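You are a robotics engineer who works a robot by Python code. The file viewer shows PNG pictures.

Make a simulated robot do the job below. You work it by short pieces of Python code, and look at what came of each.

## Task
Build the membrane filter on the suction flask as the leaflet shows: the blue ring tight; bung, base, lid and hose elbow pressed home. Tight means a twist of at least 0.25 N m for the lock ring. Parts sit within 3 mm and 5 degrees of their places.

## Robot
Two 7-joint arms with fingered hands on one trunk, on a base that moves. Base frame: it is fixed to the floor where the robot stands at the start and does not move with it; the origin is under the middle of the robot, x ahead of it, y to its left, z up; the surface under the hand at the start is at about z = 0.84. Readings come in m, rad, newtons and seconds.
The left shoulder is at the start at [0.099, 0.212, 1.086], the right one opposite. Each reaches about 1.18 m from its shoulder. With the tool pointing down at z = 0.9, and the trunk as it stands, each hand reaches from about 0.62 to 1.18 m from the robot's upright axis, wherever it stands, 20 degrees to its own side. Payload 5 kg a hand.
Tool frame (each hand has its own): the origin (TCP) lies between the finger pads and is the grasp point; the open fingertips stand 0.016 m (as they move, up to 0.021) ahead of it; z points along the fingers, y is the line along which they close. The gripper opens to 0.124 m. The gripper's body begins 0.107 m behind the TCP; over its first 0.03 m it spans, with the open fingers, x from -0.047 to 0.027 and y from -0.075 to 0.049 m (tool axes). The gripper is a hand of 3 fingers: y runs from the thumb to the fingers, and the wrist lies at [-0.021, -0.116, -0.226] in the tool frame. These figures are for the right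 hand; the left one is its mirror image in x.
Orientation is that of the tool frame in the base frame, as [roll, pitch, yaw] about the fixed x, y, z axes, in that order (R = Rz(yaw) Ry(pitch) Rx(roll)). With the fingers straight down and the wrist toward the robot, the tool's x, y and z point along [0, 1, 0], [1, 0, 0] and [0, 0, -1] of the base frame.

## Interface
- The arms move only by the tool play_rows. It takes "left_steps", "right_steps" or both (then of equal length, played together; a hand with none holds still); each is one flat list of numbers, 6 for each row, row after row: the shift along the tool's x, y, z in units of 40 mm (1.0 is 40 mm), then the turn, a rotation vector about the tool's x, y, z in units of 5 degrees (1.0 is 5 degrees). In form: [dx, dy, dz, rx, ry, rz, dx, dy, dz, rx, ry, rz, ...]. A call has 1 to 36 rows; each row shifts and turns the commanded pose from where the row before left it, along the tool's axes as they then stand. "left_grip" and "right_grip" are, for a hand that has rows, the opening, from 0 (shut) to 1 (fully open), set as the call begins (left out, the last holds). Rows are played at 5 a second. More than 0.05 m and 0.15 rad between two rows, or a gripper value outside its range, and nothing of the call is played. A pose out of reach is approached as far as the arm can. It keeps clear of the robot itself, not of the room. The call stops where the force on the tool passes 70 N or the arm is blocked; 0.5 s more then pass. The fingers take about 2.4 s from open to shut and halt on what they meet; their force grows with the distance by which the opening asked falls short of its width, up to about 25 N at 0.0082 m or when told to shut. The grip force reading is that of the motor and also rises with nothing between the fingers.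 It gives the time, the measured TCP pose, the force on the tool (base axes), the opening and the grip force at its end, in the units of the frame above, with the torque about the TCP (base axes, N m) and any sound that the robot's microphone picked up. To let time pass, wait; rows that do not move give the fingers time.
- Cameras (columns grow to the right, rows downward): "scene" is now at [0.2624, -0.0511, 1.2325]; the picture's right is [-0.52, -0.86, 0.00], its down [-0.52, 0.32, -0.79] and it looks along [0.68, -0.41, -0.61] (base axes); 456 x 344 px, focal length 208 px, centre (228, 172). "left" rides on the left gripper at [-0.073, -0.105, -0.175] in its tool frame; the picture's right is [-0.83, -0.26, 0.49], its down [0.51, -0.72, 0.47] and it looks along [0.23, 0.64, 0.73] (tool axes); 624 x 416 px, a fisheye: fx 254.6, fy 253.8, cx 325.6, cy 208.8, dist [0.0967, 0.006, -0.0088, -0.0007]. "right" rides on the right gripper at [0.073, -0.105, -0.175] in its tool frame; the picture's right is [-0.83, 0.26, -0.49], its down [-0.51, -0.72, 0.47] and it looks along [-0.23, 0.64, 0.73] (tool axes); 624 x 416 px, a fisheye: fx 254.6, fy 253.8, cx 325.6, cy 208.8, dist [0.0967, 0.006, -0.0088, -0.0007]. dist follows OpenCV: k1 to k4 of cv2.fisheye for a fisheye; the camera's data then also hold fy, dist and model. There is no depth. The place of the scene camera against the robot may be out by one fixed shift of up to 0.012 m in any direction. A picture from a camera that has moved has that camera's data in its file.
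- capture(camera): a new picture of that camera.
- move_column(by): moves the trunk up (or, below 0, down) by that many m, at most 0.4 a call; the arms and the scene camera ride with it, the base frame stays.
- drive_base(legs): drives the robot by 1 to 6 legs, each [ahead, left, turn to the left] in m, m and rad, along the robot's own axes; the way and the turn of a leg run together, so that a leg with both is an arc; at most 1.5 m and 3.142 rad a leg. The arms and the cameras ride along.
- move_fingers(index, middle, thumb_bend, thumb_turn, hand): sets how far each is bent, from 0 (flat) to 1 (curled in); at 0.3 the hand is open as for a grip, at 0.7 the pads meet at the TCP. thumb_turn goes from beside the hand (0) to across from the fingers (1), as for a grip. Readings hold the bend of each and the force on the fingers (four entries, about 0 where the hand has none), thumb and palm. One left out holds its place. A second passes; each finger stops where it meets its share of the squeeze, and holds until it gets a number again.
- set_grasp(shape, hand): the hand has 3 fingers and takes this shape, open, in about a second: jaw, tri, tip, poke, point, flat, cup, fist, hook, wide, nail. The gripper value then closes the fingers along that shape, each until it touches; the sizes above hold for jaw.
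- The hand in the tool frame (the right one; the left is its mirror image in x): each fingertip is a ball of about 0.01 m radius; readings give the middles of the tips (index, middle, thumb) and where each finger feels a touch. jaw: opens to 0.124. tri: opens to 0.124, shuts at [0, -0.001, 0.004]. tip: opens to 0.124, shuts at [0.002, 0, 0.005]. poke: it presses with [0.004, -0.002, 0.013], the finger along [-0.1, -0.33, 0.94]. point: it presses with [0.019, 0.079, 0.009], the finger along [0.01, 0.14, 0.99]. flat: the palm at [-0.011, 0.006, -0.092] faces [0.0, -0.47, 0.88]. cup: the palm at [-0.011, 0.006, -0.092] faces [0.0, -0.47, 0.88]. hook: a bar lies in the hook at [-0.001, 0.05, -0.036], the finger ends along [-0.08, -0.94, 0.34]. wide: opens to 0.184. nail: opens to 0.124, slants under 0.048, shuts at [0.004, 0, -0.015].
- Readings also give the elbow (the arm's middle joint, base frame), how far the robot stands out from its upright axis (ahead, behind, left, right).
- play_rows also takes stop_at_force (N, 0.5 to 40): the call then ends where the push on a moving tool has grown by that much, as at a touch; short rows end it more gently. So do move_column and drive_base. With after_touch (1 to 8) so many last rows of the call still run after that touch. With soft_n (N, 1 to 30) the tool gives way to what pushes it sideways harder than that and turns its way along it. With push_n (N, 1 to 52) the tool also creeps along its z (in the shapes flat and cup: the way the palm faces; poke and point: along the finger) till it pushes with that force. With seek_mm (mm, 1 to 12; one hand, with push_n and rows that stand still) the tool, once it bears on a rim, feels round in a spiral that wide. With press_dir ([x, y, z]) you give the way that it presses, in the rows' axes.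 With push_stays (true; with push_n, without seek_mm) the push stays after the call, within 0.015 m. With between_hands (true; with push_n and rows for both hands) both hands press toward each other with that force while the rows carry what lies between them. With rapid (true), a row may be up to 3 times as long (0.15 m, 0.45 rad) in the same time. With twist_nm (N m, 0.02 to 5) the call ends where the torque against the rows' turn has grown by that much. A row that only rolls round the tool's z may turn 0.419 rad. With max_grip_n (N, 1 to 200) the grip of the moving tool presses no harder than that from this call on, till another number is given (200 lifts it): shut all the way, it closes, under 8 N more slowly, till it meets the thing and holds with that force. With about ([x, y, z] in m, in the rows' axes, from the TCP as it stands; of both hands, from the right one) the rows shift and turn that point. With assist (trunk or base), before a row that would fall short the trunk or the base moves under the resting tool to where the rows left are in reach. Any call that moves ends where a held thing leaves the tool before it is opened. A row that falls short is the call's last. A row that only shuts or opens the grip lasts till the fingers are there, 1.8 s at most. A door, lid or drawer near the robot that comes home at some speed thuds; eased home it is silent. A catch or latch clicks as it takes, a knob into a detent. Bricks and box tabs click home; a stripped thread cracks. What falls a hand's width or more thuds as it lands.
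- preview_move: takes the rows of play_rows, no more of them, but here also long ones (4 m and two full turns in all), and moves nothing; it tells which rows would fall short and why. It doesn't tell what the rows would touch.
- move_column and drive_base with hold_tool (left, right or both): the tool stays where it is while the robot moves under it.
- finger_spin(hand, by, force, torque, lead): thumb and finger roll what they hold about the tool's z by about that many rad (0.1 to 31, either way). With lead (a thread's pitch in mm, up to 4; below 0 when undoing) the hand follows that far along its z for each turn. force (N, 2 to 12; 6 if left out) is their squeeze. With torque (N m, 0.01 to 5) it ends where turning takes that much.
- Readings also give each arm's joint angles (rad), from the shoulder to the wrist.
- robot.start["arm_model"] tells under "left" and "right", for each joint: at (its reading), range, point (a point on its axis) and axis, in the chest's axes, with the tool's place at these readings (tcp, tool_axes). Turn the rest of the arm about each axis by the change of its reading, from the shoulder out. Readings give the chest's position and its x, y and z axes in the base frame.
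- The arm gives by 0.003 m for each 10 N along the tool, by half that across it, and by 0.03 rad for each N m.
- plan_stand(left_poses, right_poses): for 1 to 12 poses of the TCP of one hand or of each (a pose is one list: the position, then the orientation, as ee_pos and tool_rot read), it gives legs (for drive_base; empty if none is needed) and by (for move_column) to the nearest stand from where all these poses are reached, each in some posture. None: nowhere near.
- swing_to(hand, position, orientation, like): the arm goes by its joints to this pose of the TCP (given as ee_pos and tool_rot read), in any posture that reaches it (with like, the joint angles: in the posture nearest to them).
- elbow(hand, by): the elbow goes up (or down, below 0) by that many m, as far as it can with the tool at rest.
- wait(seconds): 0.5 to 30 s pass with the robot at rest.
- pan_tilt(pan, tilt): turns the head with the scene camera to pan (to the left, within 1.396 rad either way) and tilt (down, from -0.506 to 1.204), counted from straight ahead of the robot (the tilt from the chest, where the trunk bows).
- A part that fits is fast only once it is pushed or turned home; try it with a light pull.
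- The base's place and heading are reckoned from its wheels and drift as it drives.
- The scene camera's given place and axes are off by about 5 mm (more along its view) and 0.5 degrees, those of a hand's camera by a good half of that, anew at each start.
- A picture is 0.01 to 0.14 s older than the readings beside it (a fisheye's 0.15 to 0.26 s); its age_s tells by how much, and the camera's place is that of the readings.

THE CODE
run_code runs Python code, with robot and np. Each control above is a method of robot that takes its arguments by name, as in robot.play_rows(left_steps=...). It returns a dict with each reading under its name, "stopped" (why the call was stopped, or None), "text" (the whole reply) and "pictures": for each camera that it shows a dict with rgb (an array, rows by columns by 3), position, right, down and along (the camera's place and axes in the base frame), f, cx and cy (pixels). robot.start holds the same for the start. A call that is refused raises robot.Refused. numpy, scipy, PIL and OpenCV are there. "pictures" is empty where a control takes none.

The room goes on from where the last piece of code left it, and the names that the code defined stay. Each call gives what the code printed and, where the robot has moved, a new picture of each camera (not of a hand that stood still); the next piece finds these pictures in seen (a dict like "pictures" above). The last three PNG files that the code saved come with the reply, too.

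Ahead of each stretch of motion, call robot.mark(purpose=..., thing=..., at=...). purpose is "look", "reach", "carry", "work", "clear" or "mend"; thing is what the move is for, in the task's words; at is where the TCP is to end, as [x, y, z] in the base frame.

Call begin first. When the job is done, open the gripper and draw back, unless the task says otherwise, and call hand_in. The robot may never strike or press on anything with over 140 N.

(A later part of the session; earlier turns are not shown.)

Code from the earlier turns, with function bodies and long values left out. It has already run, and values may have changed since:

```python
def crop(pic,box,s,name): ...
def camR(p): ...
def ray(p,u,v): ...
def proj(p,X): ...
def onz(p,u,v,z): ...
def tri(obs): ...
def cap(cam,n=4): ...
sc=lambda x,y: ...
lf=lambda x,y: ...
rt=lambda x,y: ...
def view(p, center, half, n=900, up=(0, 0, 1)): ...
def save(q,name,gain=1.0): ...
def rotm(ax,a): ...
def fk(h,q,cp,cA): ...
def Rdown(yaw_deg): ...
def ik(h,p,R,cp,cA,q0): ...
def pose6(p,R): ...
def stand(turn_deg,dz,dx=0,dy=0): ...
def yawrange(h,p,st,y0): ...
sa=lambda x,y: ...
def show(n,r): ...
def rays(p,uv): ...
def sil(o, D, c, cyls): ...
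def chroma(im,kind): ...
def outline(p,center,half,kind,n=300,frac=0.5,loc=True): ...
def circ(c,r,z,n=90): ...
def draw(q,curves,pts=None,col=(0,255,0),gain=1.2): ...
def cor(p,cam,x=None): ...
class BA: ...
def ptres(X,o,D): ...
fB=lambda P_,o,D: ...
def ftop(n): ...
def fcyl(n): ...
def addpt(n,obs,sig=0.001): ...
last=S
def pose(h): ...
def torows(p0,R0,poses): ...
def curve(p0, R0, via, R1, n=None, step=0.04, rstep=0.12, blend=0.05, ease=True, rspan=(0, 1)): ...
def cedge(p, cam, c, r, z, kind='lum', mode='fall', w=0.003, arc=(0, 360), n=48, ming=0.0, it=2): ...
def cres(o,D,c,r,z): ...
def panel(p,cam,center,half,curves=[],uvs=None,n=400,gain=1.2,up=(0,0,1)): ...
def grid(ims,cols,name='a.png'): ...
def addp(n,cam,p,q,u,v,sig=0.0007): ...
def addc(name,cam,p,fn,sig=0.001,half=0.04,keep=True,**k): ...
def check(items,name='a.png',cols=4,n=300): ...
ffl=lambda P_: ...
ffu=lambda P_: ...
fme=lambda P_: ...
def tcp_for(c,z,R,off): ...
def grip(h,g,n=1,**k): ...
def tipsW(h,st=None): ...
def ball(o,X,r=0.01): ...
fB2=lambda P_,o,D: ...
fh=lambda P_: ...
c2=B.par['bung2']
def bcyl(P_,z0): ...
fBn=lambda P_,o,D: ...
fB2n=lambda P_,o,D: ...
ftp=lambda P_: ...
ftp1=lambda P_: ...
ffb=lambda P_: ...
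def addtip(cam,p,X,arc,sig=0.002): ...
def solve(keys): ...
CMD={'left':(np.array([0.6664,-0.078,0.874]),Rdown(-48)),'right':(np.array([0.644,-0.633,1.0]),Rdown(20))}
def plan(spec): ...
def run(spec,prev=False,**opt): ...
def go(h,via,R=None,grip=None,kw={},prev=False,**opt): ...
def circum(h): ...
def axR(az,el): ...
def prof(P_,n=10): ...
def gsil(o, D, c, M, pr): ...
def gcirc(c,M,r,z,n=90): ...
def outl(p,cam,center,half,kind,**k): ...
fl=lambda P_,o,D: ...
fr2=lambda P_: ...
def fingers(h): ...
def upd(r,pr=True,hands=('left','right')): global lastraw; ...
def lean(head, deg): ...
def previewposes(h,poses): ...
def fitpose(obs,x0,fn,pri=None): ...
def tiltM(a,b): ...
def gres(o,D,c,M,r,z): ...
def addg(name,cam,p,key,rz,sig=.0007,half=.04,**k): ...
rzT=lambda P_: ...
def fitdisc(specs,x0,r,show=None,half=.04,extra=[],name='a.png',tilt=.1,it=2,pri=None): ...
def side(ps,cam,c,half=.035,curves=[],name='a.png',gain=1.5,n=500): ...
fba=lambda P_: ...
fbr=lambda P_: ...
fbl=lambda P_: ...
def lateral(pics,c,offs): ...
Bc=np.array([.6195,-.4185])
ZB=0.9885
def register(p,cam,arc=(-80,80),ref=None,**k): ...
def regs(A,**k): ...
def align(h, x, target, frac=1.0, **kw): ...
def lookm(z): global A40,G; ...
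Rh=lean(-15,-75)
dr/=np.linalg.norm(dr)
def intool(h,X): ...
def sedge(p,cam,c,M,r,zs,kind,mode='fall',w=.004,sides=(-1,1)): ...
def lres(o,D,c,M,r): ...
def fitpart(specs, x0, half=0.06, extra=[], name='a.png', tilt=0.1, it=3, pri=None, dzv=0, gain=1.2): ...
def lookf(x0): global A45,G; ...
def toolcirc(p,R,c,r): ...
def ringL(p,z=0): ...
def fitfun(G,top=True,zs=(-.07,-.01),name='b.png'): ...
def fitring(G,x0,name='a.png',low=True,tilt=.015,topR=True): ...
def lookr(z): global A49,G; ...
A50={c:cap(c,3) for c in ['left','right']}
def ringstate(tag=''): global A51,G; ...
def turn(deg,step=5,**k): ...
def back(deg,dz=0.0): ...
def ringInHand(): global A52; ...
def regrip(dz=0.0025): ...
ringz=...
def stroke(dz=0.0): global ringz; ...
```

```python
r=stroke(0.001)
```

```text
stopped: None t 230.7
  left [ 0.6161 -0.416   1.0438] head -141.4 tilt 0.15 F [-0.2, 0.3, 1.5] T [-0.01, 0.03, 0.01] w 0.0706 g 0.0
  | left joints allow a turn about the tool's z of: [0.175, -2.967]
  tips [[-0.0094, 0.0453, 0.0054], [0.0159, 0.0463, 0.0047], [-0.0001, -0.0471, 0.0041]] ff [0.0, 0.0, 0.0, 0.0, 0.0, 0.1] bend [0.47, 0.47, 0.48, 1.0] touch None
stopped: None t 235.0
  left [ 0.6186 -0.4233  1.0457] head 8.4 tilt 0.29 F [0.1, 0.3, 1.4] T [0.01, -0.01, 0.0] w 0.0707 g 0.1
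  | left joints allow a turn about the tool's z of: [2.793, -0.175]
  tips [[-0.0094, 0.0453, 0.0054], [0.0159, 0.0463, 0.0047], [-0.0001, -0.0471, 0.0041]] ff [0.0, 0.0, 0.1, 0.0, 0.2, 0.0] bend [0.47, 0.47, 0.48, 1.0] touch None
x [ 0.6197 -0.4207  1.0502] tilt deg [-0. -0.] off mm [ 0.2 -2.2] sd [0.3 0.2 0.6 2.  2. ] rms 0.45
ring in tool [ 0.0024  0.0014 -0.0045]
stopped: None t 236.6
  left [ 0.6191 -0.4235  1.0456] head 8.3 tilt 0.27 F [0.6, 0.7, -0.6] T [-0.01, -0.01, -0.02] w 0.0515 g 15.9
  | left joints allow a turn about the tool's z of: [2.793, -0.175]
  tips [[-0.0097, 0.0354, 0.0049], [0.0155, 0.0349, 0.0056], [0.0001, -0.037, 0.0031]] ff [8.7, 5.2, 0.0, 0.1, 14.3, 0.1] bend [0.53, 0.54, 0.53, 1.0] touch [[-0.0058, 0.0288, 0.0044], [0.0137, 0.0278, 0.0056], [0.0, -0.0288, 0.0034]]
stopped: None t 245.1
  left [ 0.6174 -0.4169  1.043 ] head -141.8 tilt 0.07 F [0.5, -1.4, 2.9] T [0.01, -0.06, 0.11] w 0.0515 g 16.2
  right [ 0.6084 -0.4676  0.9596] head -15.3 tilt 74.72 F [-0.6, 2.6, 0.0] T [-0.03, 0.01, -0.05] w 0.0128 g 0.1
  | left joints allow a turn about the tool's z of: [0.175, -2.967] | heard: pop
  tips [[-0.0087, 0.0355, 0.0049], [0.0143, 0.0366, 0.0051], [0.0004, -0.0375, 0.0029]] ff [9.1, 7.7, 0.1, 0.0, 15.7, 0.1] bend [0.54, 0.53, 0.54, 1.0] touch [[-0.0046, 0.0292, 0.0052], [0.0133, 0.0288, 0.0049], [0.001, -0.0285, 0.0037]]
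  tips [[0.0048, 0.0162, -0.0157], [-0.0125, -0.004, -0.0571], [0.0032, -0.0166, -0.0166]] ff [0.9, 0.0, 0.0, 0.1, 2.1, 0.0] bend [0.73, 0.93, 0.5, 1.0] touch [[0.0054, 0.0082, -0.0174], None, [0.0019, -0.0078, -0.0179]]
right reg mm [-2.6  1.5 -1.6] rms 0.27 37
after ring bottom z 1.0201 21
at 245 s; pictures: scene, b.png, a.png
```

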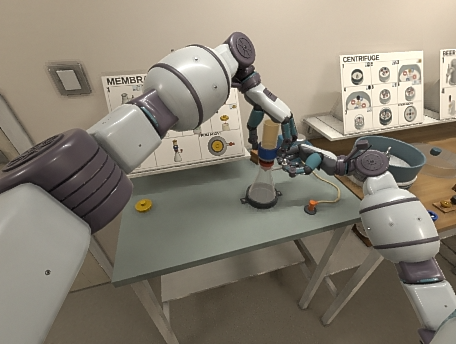

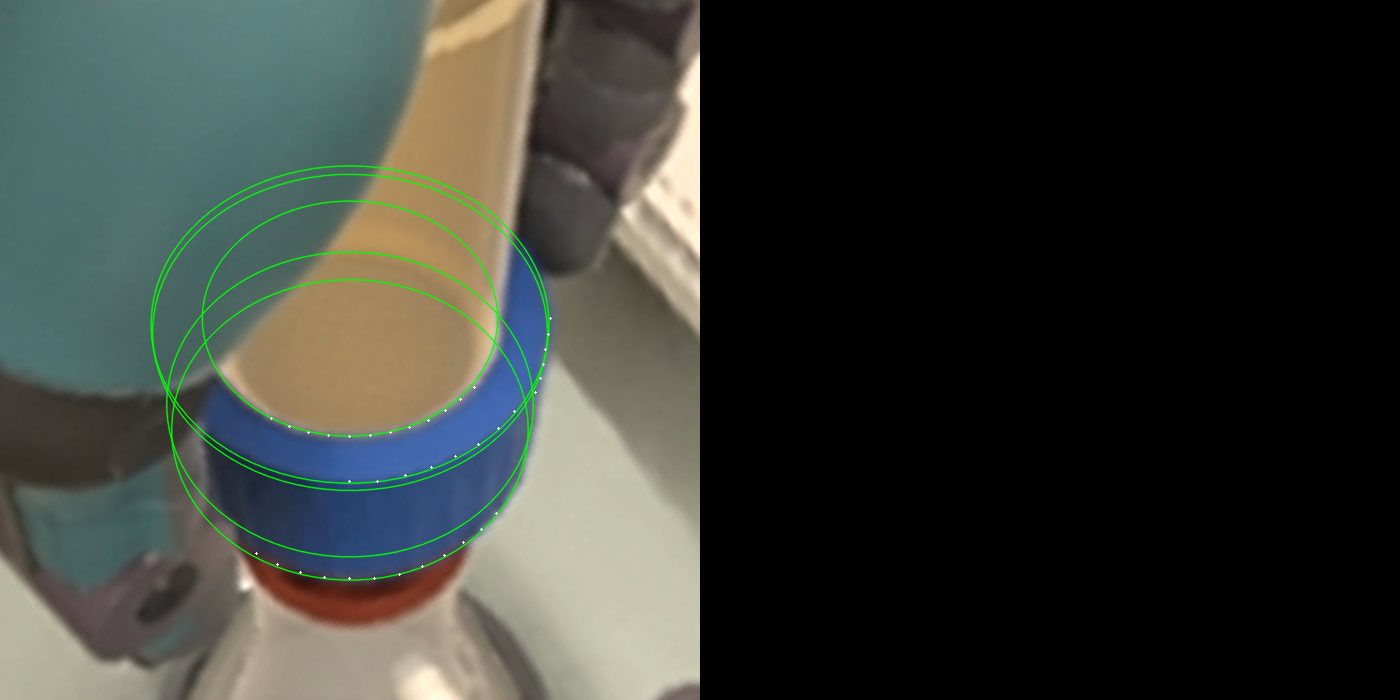

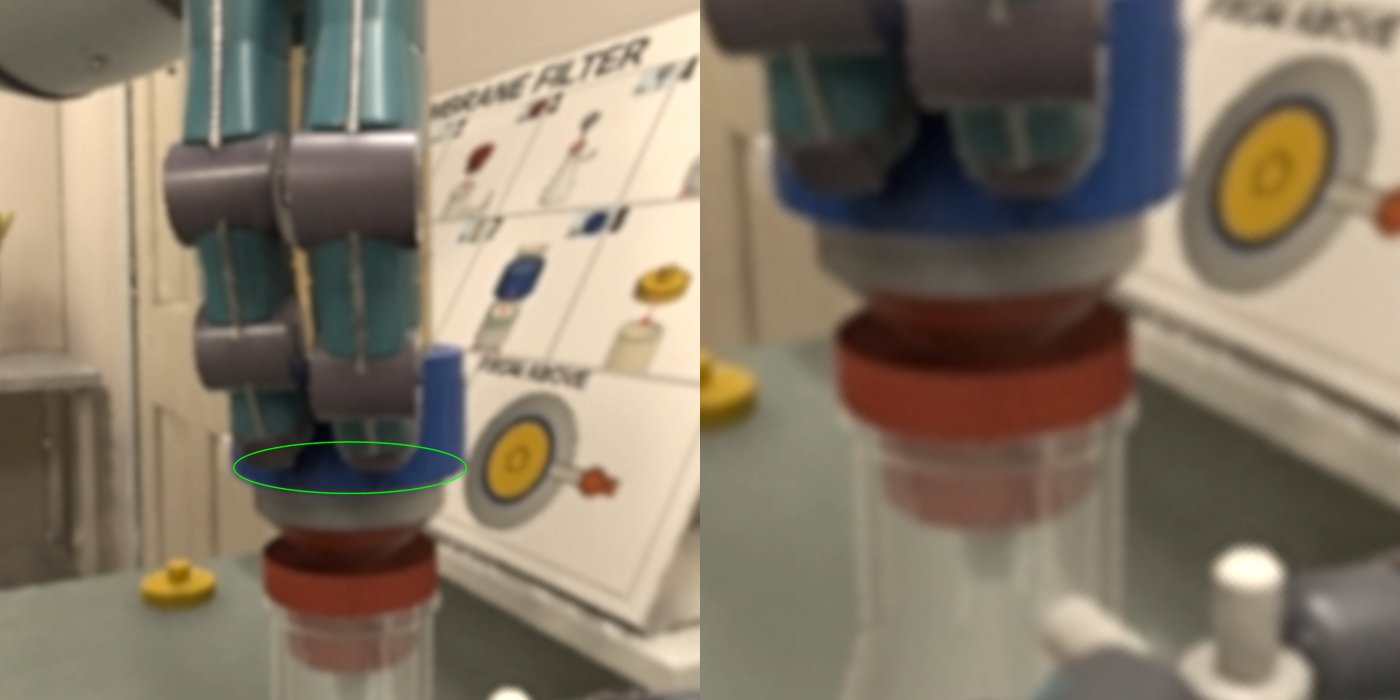

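```python
print(lastraw['text'])
A53=cap('right',6)
grid([panel(p,'right',np.r_[Bc,0.995],.035,[],n=700,gain=1.35) for p in (A50['right'],A53)],2)
```

```text
time_s: 245.1
left_ee_pos: [0.6174, -0.4169, 1.043]
left_tool_rot: [3.141, 0.001, -0.904]
left_ft_force: [0.5, -1.4, 2.9]
left_ft_torque: [0.01, -0.06, 0.11]
left_gripper_width: 0.0515
left_grasp_force: 16.2
left_shape: jaw
left_bend: [0.54, 0.53, 0.54, 1.0]
left_finger forces: [9.1, 7.7, 0.1, 0.0, 15.7, 0.1]
left_fingertips: [[-0.0087, 0.0355, 0.0049], [0.0143, 0.0366, 0.0051], [0.0004, -0.0375, 0.0029]]
left_touch: [[-0.0046, 0.0292, 0.0052], [0.0133, 0.0288, 0.0049], [0.001, -0.0285, 0.0037]]
left_joint angles: [2.023, -0.337, -1.223, 0.876, 1.894, -1.606, -1.223]
left_elbow: [0.5217, 0.0214, 1.1729]
right_ee_pos: [0.6084, -0.4676, 0.9596]
right_tool_rot: [3.111, -1.304, 1.334]
right_ft_force: [-0.6, 2.6, 0.0]
right_ft_torque: [-0.03, 0.01, -0.05]
right_gripper_width: 0.0128
right_grasp_force: 0.1
right_shape: nail
right_bend: [0.73, 0.93, 0.5, 1.0]
right_finger forces: [0.9, 0.0, 0.0, 0.1, 2.1, 0.0]
right_fingertips: [[0.0048, 0.0162, -0.0157], [-0.0125, -0.004, -0.0571], [0.0032, -0.0166, -0.0166]]
right_touch: [[0.0054, 0.0082, -0.0174], -, [0.0019, -0.0078, -0.0179]]
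right_joint angles: [0.429, 0.579, 0.639, 1.878, 1.689, -1.204, 0.494]
right_elbow: [0.0681, -0.4903, 0.8076]
left joints allow a turn about the tool's z of: [0.175, -2.967]
trunk travel left (down, up): [-0.391, 0.173]
robot x, y, heading: [0.0004, -0.0009, -0.001]
stands out: [0.789, 0.273, 0.296, 0.728]
chest position: [0.0626, 0.0005, 1.2071]
chest axes: [[0.8644, 0.0001, -0.5028], [0.0, 1.0, 0.0001], [0.5028, -0.0001, 0.8644]]
head pan, tilt: [-0.545, 0.658]
heard: pop
at 245 s; pictures: a.png
```

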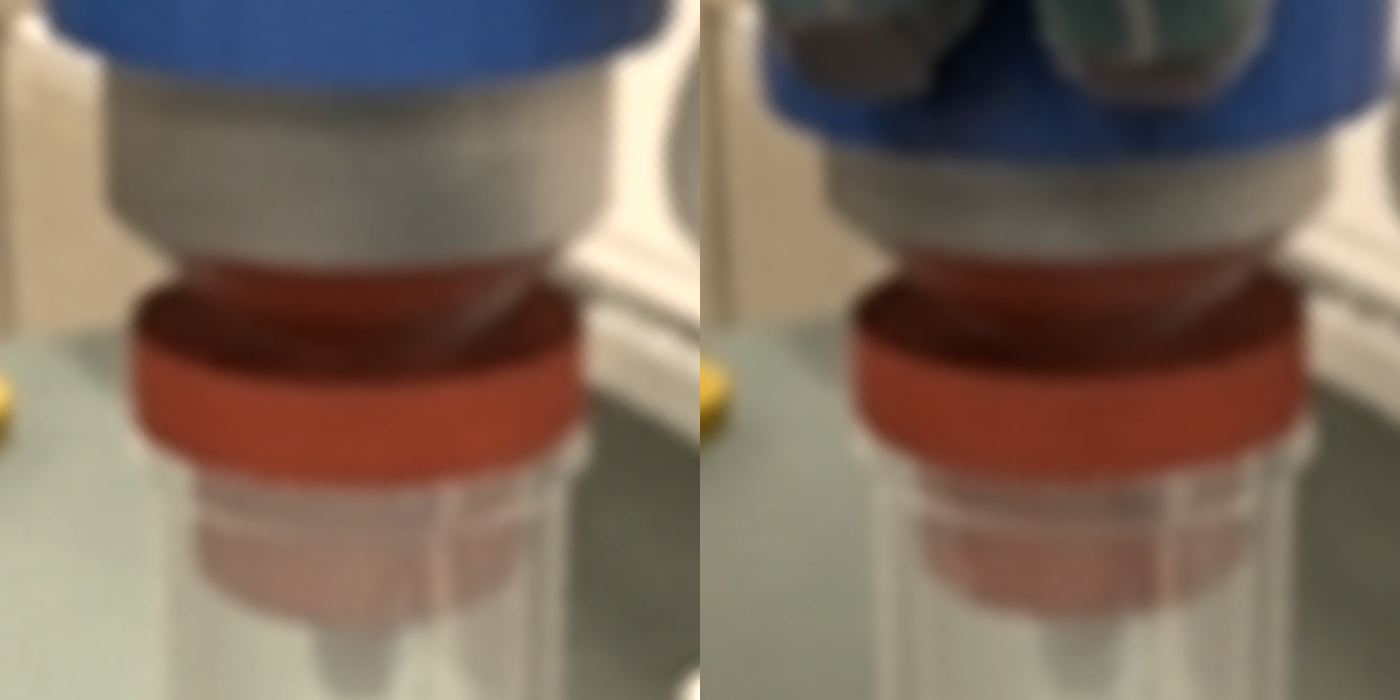

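```python
import inspect
print(last.keys() if isinstance(last,dict) else last)
print(lastraw['text'] if isinstance(lastraw,dict) and 'text' in lastraw else type(lastraw))
from PIL import Image
for c in ('scene','left','right'):
    p=robot.capture(camera=c)
    pp=p['pictures'][c] if 'pictures' in p else p
    Image.fromarray(pp['rgb']).resize((pp['rgb'].shape[1]*2,pp['rgb'].shape[0]*2),Image.LANCZOS).save(f'now_{c}.png')
```

```text
dict_keys(['stopped', 'text', 'time_s', 'left_ee_pos', 'left_tool_rot', 'left_ft_force', 'left_ft_torque', 'left_gripper_width', 'left_grasp_force', 'left_shape', 'left_bend', 'left_finger forces', 'left_fingertips', 'left_joint angles', 'left_elbow', 'right_ee_pos', 'right_tool_rot', 'right_ft_force', 'right_ft_torque', 'right_gripper_width', 'right_grasp_force', 'right_shape', 'right_bend', 'right_finger forces', 'right_fingertips', 'right_joint angles', 'right_elbow', 'trunk travel left (down, up)', 'robot x, y, heading', 'stands out', 'chest position', 'chest axes', 'head pan, tilt', 'pictures', 'arm_model', "left joints allow a turn about the tool's z of", "right joints allow a turn about the tool's z of", 'left_mean force', 'right_mean force', 'left_touch', 'stopped in row 14 (left hand)', 'stopped in row 9 (left hand)', 'heard', 'stopped in row 13 (left hand)', 'right_touch', 'stopped in row 8 (right hand)', 'stopped in row 12 (left hand)', 'stopped in row 6 (left hand)', 'stopped in row 12 (right hand)', 'stopped in row 7 (right hand)', 'stopped in row 10 (left hand)'])
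time_s: 245.1
left_ee_pos: [0.6174, -0.4169, 1.043]
left_tool_rot: [3.141, 0.001, -0.904]
left_ft_force: [0.5, -1.4, 2.9]
left_ft_torque: [0.01, -0.06, 0.11]
left_gripper_width: 0.0515
left_grasp_force: 16.2
left_shape: jaw
left_bend: [0.54, 0.53, 0.54, 1.0]
left_finger forces: [9.1, 7.7, 0.1, 0.0, 15.7, 0.1]
left_fingertips: [[-0.0087, 0.0355, 0.0049], [0.0143, 0.0366, 0.0051], [0.0004, -0.0375, 0.0029]]
left_touch: [[-0.0046, 0.0292, 0.0052], [0.0133, 0.0288, 0.0049], [0.001, -0.0285, 0.0037]]
left_joint angles: [2.023, -0.337, -1.223, 0.876, 1.894, -1.606, -1.223]
left_elbow: [0.5217, 0.0214, 1.1729]
right_ee_pos: [0.6084, -0.4676, 0.9596]
right_tool_rot: [3.111, -1.304, 1.334]
right_ft_force: [-0.6, 2.6, 0.0]
right_ft_torque: [-0.03, 0.01, -0.05]
right_gripper_width: 0.0128
right_grasp_force: 0.1
right_shape: nail
right_bend: [0.73, 0.93, 0.5, 1.0]
right_finger forces: [0.9, 0.0, 0.0, 0.1, 2.1, 0.0]
right_fingertips: [[0.0048, 0.0162, -0.0157], [-0.0125, -0.004, -0.0571], [0.0032, -0.0166, -0.0166]]
right_touch: [[0.0054, 0.0082, -0.0174], -, [0.0019, -0.0078, -0.0179]]
right_joint angles: [0.429, 0.579, 0.639, 1.878, 1.689, -1.204, 0.494]
right_elbow: [0.0681, -0.4903, 0.8076]
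left joints allow a turn about the tool's z of: [0.175, -2.967]
trunk travel left (down, up): [-0.391, 0.173]
robot x, y, heading: [0.0004, -0.0009, -0.001]
stands out: [0.789, 0.273, 0.296, 0.728]
chest position: [0.0626, 0.0005, 1.2071]
chest axes: [[0.8644, 0.0001, -0.5028], [0.0, 1.0, 0.0001], [0.5028, -0.0001, 0.8644]]
head pan, tilt: [-0.545, 0.658]
heard: pop
at 245 s; pictures: now_scene.png, now_left.png, now_right.png
```

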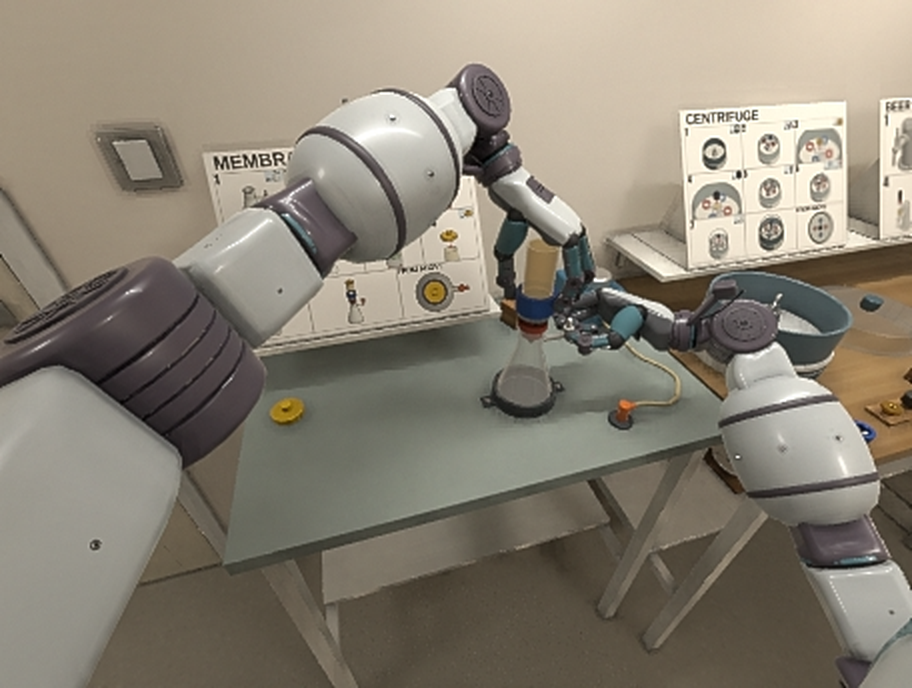

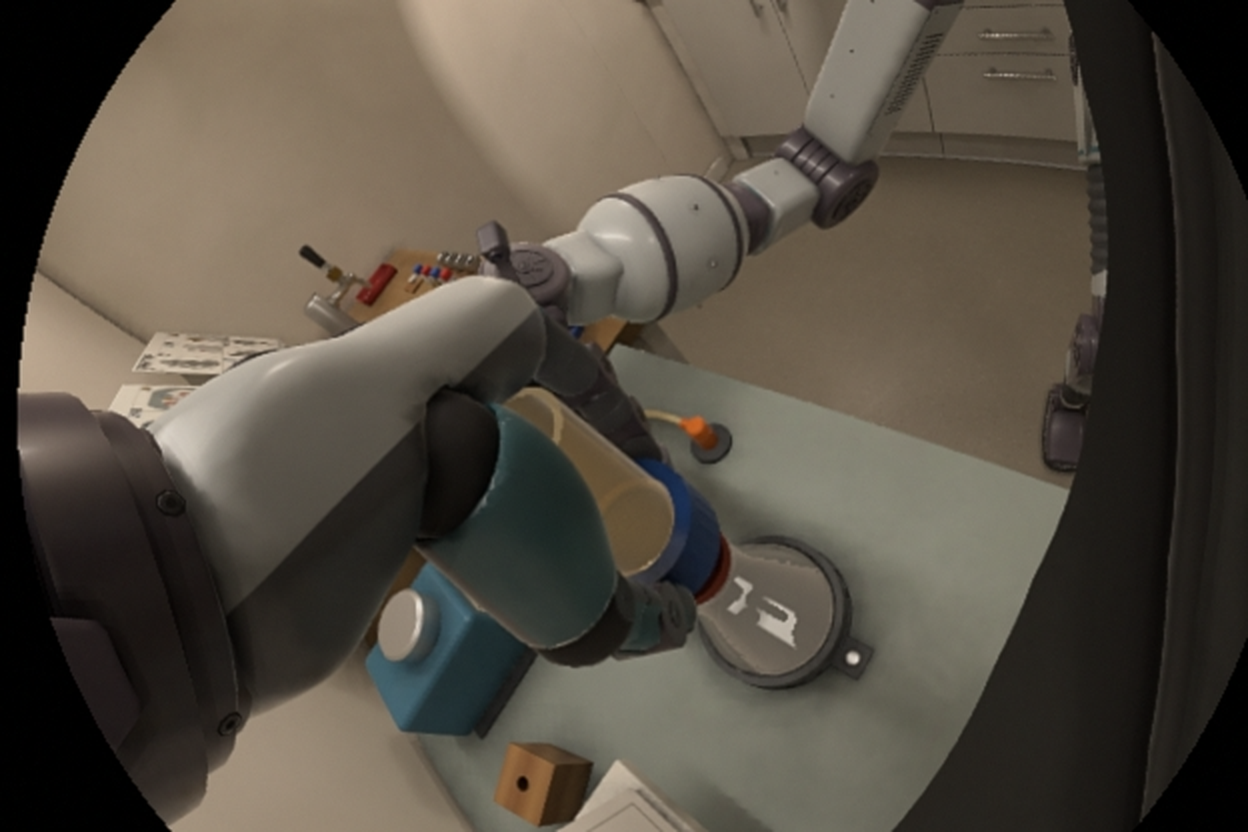

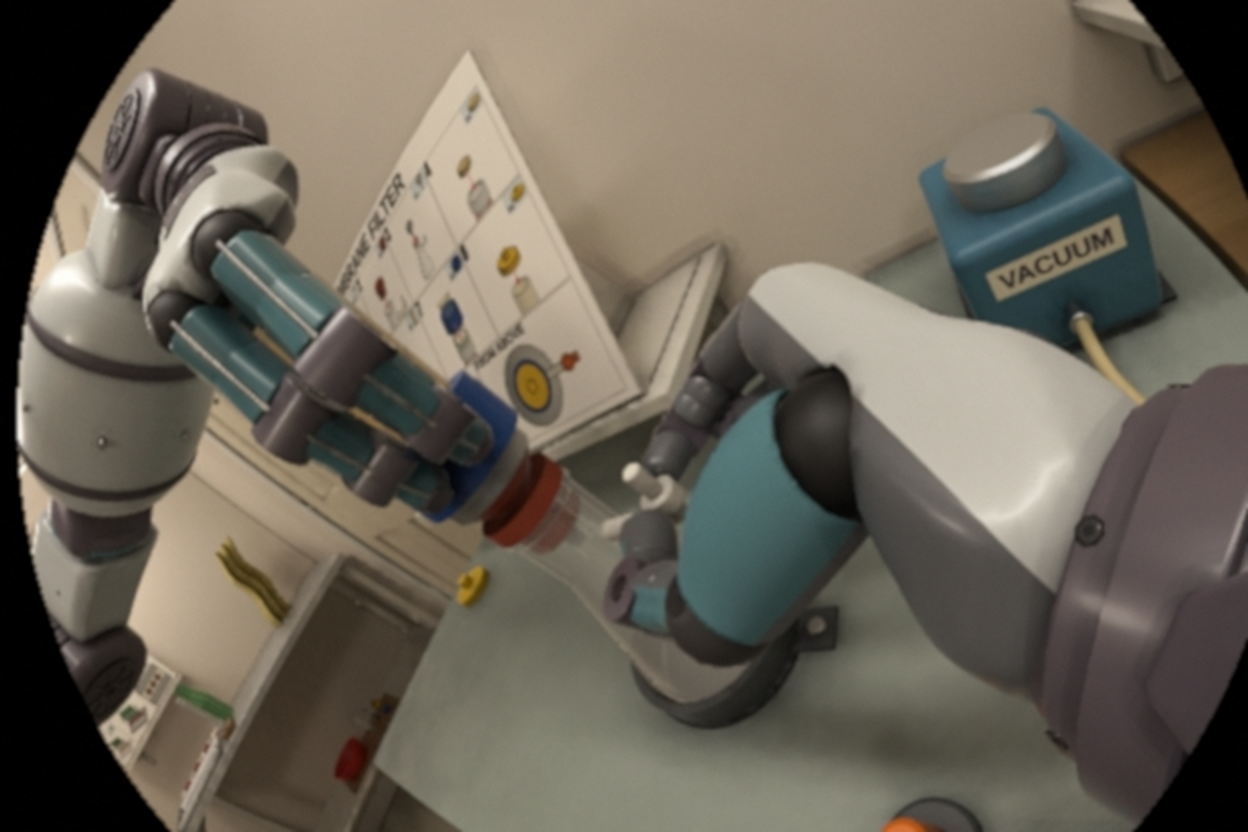

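```python
P0=cap('right',4); S0=cap('scene',4)
robot.mark(purpose='mend',thing='base and bung fit (light pull to find the free joint)',at=[0.6174,-0.4169,1.048])
CMD['left']=pose('left')
r=upd(robot.play_rows(left_steps=[0,0,-0.001/.04,0,0,0]*5+[0]*18,stop_at_force=6.5)); CMD['left']=pose('left'); print(r['text'][:900])
P1=cap('right',4)
grid([panel(P0,'right',np.r_[Bc,1.0]+dr*.01,.045,[],n=700,gain=1.3),panel(P1,'right',np.r_[Bc,1.0]+dr*.01,.045,[],n=700,gain=1.3)],2)
```

```text
stopped: None t 247.1
  left [ 0.6167 -0.4153  1.0457] head -141.8 tilt 0.18 F [0.0, -1.3, -2.2] T [-0.05, -0.04, 0.01] w 0.0514 g 16.0
  right [ 0.6088 -0.4681  0.9594] head -15.2 tilt 74.77 F [0.8, 0.5, 0.3] T [0.01, -0.03, 0.01] w 0.0121 g 0.0
  | left joints allow a turn about the tool's z of: [0.175, -2.967]
time_s: 247.1
left_ee_pos: [0.6167, -0.4153, 1.0457]
left_tool_rot: [3.141, 0.003, -0.904]
left_ft_force: [0.0, -1.3, -2.2]
left_mean force: [0.23, -0.5, -2.21]
left_ft_torque: [-0.05, -0.04, 0.01]
left_gripper_width: 0.0514
left_grasp_force: 16.0
left_shape: jaw
left_bend: [0.54, 0.53, 0.54, 1.0]
left_finger forces: [9.6, 7.0, 0.0, 0.0, 14.8, 0.1]
left_fingertips: [[-0.0087, 0.0355, 0.0049], [0.0143, 0.0366, 0.0051], [0.0002, -0.0382, 0.0035]]
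left_touch: [[-0.0066, 0.0285, 0.0046], [0.0122, 0.0285, 0.0053], [-0.0003, -0.0288, 0.0033]]
left_joint angles: [2.108, -0.316, -1.365, 0.878, 2.063, -1.536, -1.25]
left_elbow: [0.5253, 0.0279, 1.2077]
right_ee_pos: [0.6088, -0.4681, 0.9594]
right_tool_rot: [3.126, -1.305, 1.321]
right_ft_force: [0.8, 0.5, 0.3]
right_mean force: [0.14, 0.44, -0.08]
right_ft_torque: [0.01, -0.03, 0.01]
right_gripper_width: 0.0121
right_grasp_force: 0.0
right_shape
at 247 s; pictures: scene, a.png
```

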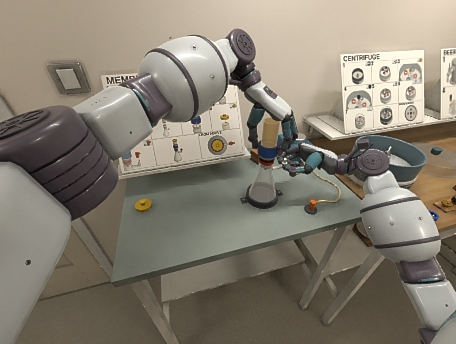

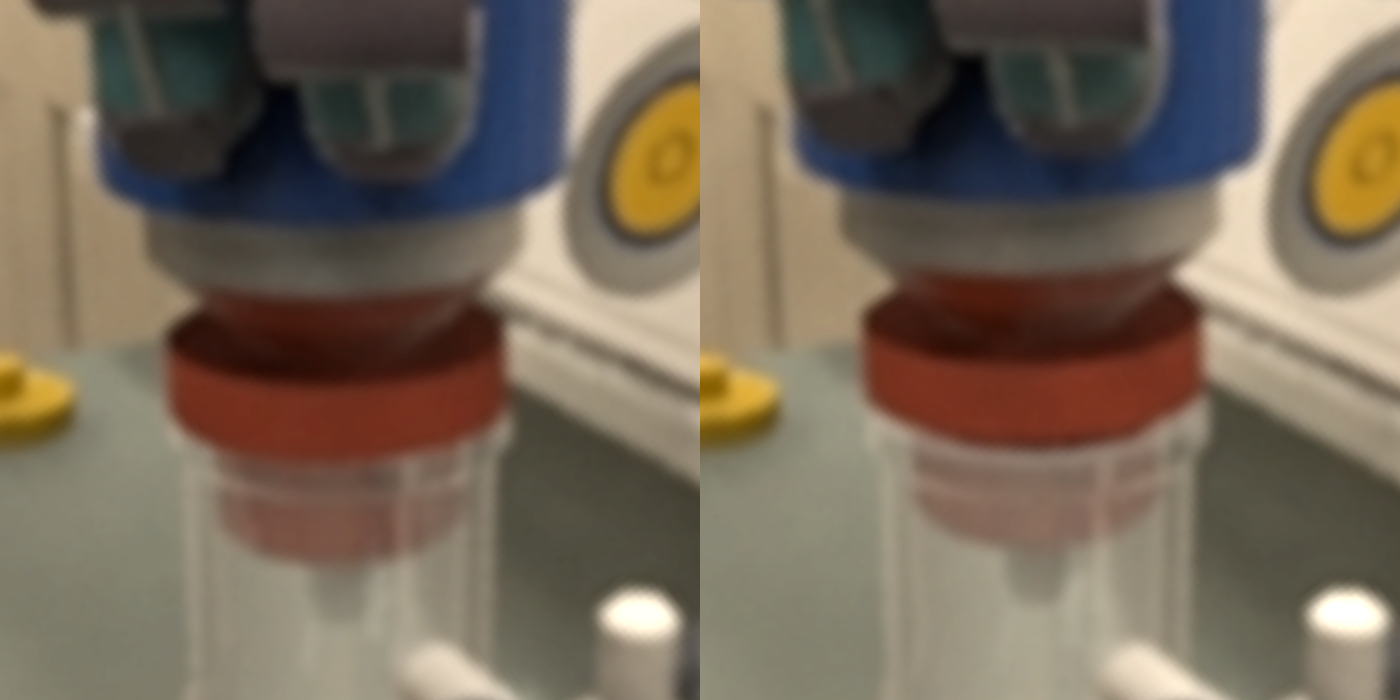

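```python
robot.mark(purpose='mend',thing='bung (lift it clear of the flask neck)',at=[0.617,-0.416,1.065])
rows=[]
dz=[1,1.5,2,2,2,2.5,3,3,2,1]; dr_=[3,6,7,7,7,6,4,0,0,0]
for a,b in zip(dz,dr_): rows+=[0,0,-a/40,0,0,-b/5]
rows+=[0]*12
r=upd(robot.play_rows(left_steps=rows,about=[0.004,0.001,0],stop_at_force=6)); CMD['left']=pose('left'); print(r['left_mean force'],r.get('heard'))
P2=cap('right',4)
grid([panel(P1,'right',np.r_[Bc,1.0]+dr*.01,.045,[],n=700,gain=1.3),panel(P2,'right',np.r_[Bc,1.0]+dr*.01,.045,[],n=700,gain=1.3)],2)
```

```text
stopped: None t 250.1
  left [ 0.6155 -0.4177  1.0669] head -101.7 tilt 0.27 F [0.1, -0.5, -2.1] T [0.01, -0.01, -0.02] w 0.0508 g 14.5
  right [ 0.6088 -0.4677  0.9594] head -15.2 tilt 74.77 F [0.0, 1.4, 0.7] T [0.01, 0.0, 0.01] w 0.0134 g 0.1
  | left joints allow a turn about the tool's z of: [0.873, -2.269]
[0.13, -0.18, -2.33] None
at 250 s; pictures: scene, left, a.png
```

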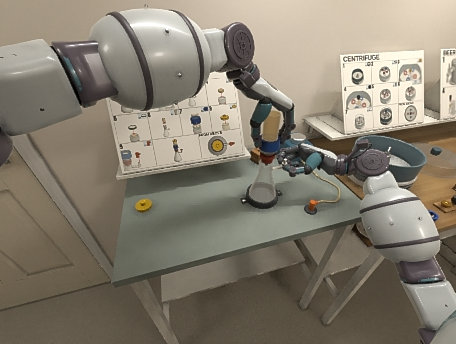

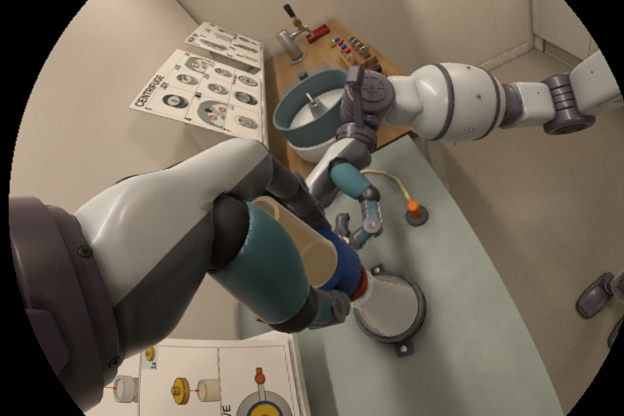

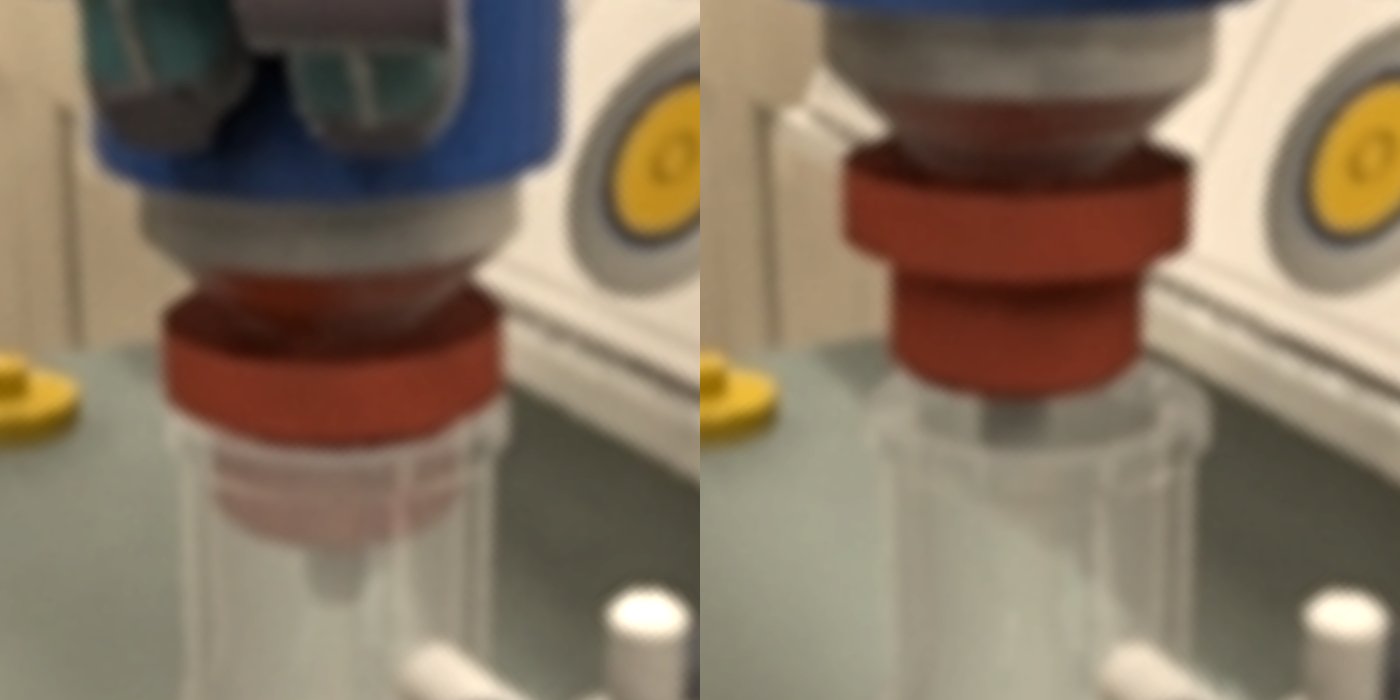

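```python
pl,Rl=pose('left'); ax=pl+Rl@np.array([.004,.001,0]); print('axis by left hand',ax)
def bungfit(p,cam,c0,z0,arc=(-85,86)):
    # offset of the bung's lower head edge in the picture plane
    q=register(p,cam,arc=arc,ref=(np.array(c0[:2]),.023,z0)); d=p['position']-q['position']
    return np.r_[c0[:2],z0]+d
b0=bungfit(P0,'right',Bc,ZB); print('seated (cam frame)',b0)
b2=bungfit(P2,'right',ax,ZB+.024); print('lifted (cam frame)',b2)
def stackcurves(b): return [circ(b[:2],.023,b[2]),circ(b[:2],.023,b[2]+.0095),circ(b[:2],.0245,b[2]+.0211),circ(b[:2],.03,b[2]+.0316)]
grid([panel(P2,'right',np.r_[Bc,1.025],.045,stackcurves(b2),n=700,gain=1.3),panel(P2,'right',np.r_[Bc,1.025],.045,[],n=700,gain=1.3)],2)
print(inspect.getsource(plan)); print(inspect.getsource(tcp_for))
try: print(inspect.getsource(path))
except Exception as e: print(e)
print(Rh.round(3))
```

```text
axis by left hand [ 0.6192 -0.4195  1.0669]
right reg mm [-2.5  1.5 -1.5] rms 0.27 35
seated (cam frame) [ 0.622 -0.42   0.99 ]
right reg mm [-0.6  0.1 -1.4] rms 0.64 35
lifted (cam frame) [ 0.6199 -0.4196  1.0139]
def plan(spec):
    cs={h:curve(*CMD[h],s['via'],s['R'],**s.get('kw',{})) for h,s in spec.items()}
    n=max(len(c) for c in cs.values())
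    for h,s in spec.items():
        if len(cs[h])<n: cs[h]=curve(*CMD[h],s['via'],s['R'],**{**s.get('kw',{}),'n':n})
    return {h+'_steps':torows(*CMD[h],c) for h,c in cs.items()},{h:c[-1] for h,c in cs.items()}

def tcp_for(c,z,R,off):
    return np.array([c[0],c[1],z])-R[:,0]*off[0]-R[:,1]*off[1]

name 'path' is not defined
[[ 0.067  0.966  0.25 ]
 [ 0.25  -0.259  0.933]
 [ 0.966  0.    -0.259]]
at 250 s; pictures: a.png
```

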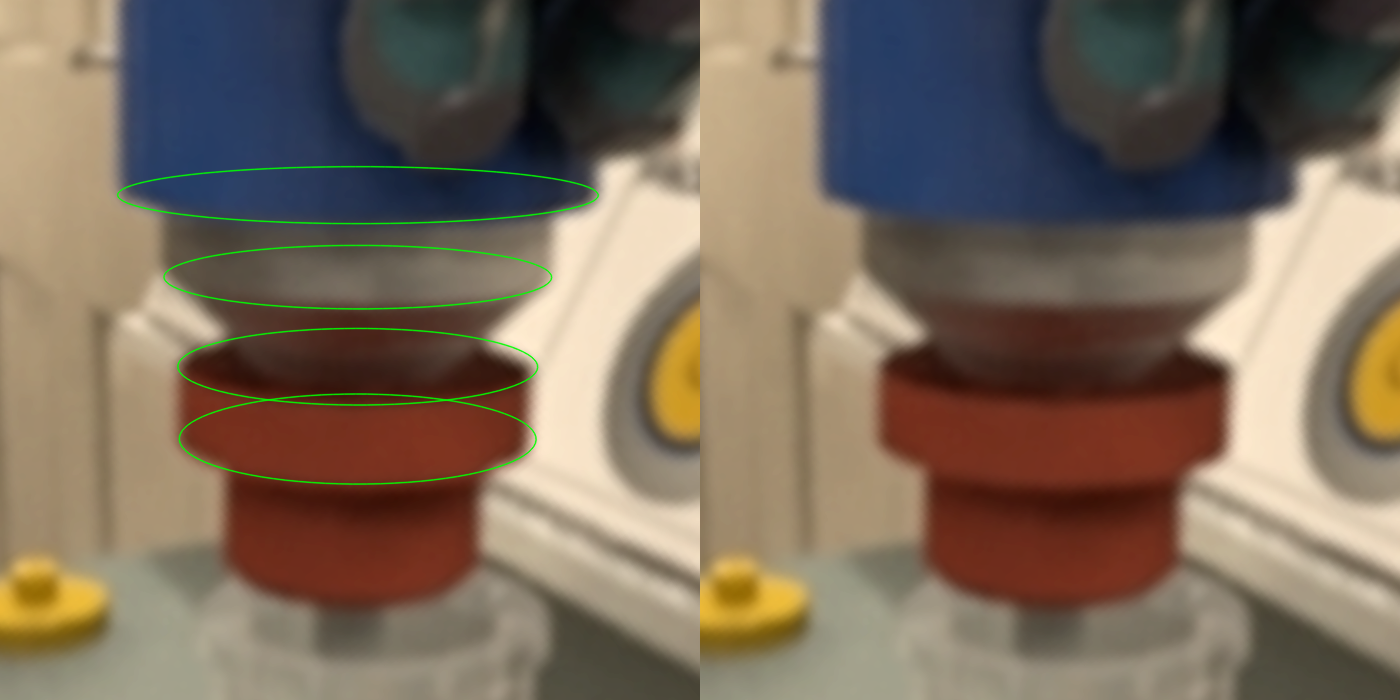

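```python
Rb=lean(-15,-82)
tgt=np.array([0.6199,-0.4196,1.033])-Rb@np.array([0.002,0,0.0045]); print(tgt)
CMD['right']=pose('right'); p0=CMD['right'][0]
via=[p0+np.array([0.002,0.008,0.05]),tgt]
go('right',via,Rb,prev=True,kw=dict(step=.015))
```

```text
[ 0.6187 -0.4242  1.0316]
9 rows: every row is in reach
right fingertips at the last pose, as now bent (base frame): [[0.63, -0.442, 1.039], [0.599, -0.48, 1.027], [0.597, -0.436, 1.038]]
at 250 s; pictures: scene
```

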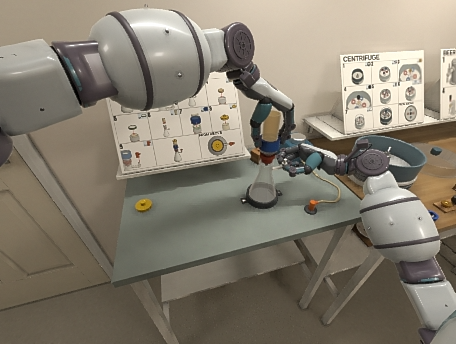

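```python
robot.mark(purpose='reach',thing='base (hold it while the ring is tightened)',at=tgt.round(4).tolist())
r=upd(robot.set_grasp(shape='tip',hand='right'),hands=('right',)); fingers('right')
r=go('right',via,Rb,grip=0.072/0.124,kw=dict(step=.013),stop_at_force=5); fingers('right')
P3=cap('right',4); L3=cap('left',4)
b3=bungfit(P3,'right',b2,b2[2]); print('bung edge',b3,'tips',tipsW('right').round(4))
T=tipsW('right')
grid([panel(P3,'right',np.r_[Bc,1.03],.06,stackcurves(b3)+[ball(t,.01,cor(P3,'right')) for t in T[[0,2]]] if 'p' in inspect.signature(ball).parameters or len(inspect.signature(ball).parameters)>=3 else stackcurves(b3),n=700,gain=1.3),panel(L3,'left',np.r_[Bc,1.03],.07,[],n=700,gain=1.3)],2)
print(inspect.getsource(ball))
```

```text
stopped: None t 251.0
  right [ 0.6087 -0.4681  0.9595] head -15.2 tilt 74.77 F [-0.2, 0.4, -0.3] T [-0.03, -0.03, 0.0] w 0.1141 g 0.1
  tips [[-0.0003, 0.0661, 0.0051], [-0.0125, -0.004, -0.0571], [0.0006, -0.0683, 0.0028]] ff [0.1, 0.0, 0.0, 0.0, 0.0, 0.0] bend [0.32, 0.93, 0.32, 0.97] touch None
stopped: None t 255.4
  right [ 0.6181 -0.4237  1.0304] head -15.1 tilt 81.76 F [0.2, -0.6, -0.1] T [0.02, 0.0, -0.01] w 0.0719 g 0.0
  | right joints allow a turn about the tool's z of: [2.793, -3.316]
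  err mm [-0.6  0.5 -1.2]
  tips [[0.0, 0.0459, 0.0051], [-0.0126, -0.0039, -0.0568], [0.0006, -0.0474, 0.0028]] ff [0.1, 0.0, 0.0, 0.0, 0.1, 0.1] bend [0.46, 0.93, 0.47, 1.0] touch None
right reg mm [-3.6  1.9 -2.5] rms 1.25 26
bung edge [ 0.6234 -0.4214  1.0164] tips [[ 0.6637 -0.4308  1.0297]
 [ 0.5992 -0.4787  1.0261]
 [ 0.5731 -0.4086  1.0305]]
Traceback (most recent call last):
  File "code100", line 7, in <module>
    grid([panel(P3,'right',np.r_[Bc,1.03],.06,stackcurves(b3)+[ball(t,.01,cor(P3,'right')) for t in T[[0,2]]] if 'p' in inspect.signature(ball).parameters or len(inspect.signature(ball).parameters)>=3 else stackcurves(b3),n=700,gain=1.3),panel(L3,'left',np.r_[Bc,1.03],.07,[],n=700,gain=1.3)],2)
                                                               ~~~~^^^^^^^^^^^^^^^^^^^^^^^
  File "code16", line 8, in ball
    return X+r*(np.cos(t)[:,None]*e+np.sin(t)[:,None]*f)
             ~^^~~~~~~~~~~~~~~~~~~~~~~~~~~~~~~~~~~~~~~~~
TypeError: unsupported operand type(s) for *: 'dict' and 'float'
at 255 s; pictures: scene, right
```

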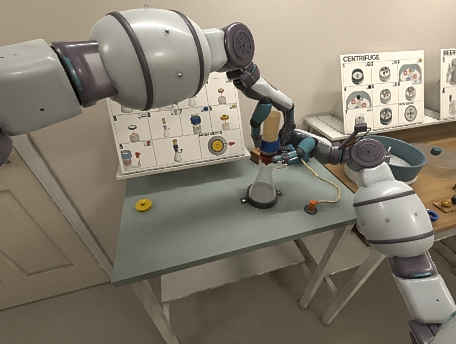

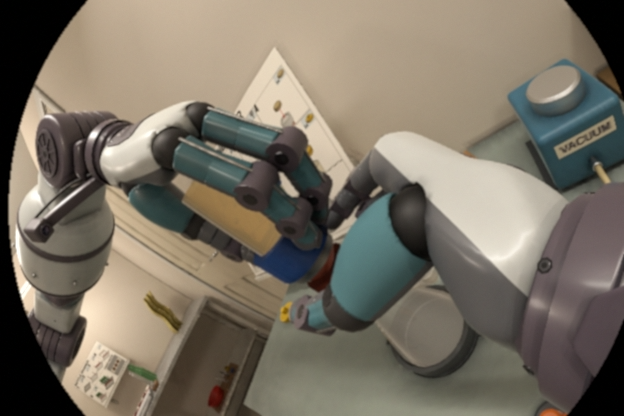

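```python
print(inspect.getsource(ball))
T=tipsW('right')
def bl(p,cam,Ts): return [ball(cor(p,cam),t,.01) for t in Ts]
try: c1=bl(P3,'right',T[[0,2]]); c2=bl(L3,'left',T[[0,2]])
except Exception as e:
    print(e); c1=[ball(t,cor(P3,'right'),.01) for t in T[[0,2]]]; c2=[ball(t,cor(L3,'left'),.01) for t in T[[0,2]]]
grid([panel(P3,'right',np.r_[Bc,1.03],.06,stackcurves(b2)+c1,n=700,gain=1.3),panel(P3,'right',np.r_[Bc,1.03],.06,[],n=700,gain=1.5),panel(L3,'left',np.r_[Bc,1.03],.07,stackcurves(b2)+c2,n=700,gain=1.3),panel(L3,'left',np.r_[Bc,1.03],.07,[],n=700,gain=1.3)],2)
```

```text
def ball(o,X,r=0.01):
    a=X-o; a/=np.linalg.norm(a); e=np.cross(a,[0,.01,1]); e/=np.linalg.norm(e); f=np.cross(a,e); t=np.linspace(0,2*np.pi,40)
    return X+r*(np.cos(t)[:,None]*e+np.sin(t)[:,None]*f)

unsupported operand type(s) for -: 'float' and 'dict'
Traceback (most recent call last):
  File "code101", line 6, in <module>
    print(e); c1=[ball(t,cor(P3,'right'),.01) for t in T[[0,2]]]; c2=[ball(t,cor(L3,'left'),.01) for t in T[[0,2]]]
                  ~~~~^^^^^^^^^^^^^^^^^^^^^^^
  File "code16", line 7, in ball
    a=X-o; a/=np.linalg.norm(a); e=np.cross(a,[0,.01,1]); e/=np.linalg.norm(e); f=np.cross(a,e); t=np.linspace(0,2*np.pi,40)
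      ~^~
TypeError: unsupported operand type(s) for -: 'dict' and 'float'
at 255 s; pictures: none, as the robot has not moved
```

```python
def bl(p,cam,Ts): return [ball(cor(p,cam)['position'],t,.01) for t in Ts]
c1=bl(P3,'right',T[[0,2]]); c2=bl(L3,'left',T[[0,2]])
grid([panel(P3,'right',np.r_[Bc,1.03],.06,stackcurves(b2)+c1,n=700,gain=1.3),panel(P3,'right',np.r_[Bc,1.03],.06,[],n=700,gain=1.5),panel(L3,'left',np.r_[Bc,1.03],.07,stackcurves(b2)+c2,n=700,gain=1.3),panel(L3,'left',np.r_[Bc,1.03],.07,[],n=700,gain=1.3)],2)
```

```text
at 255 s; pictures: a.png
```

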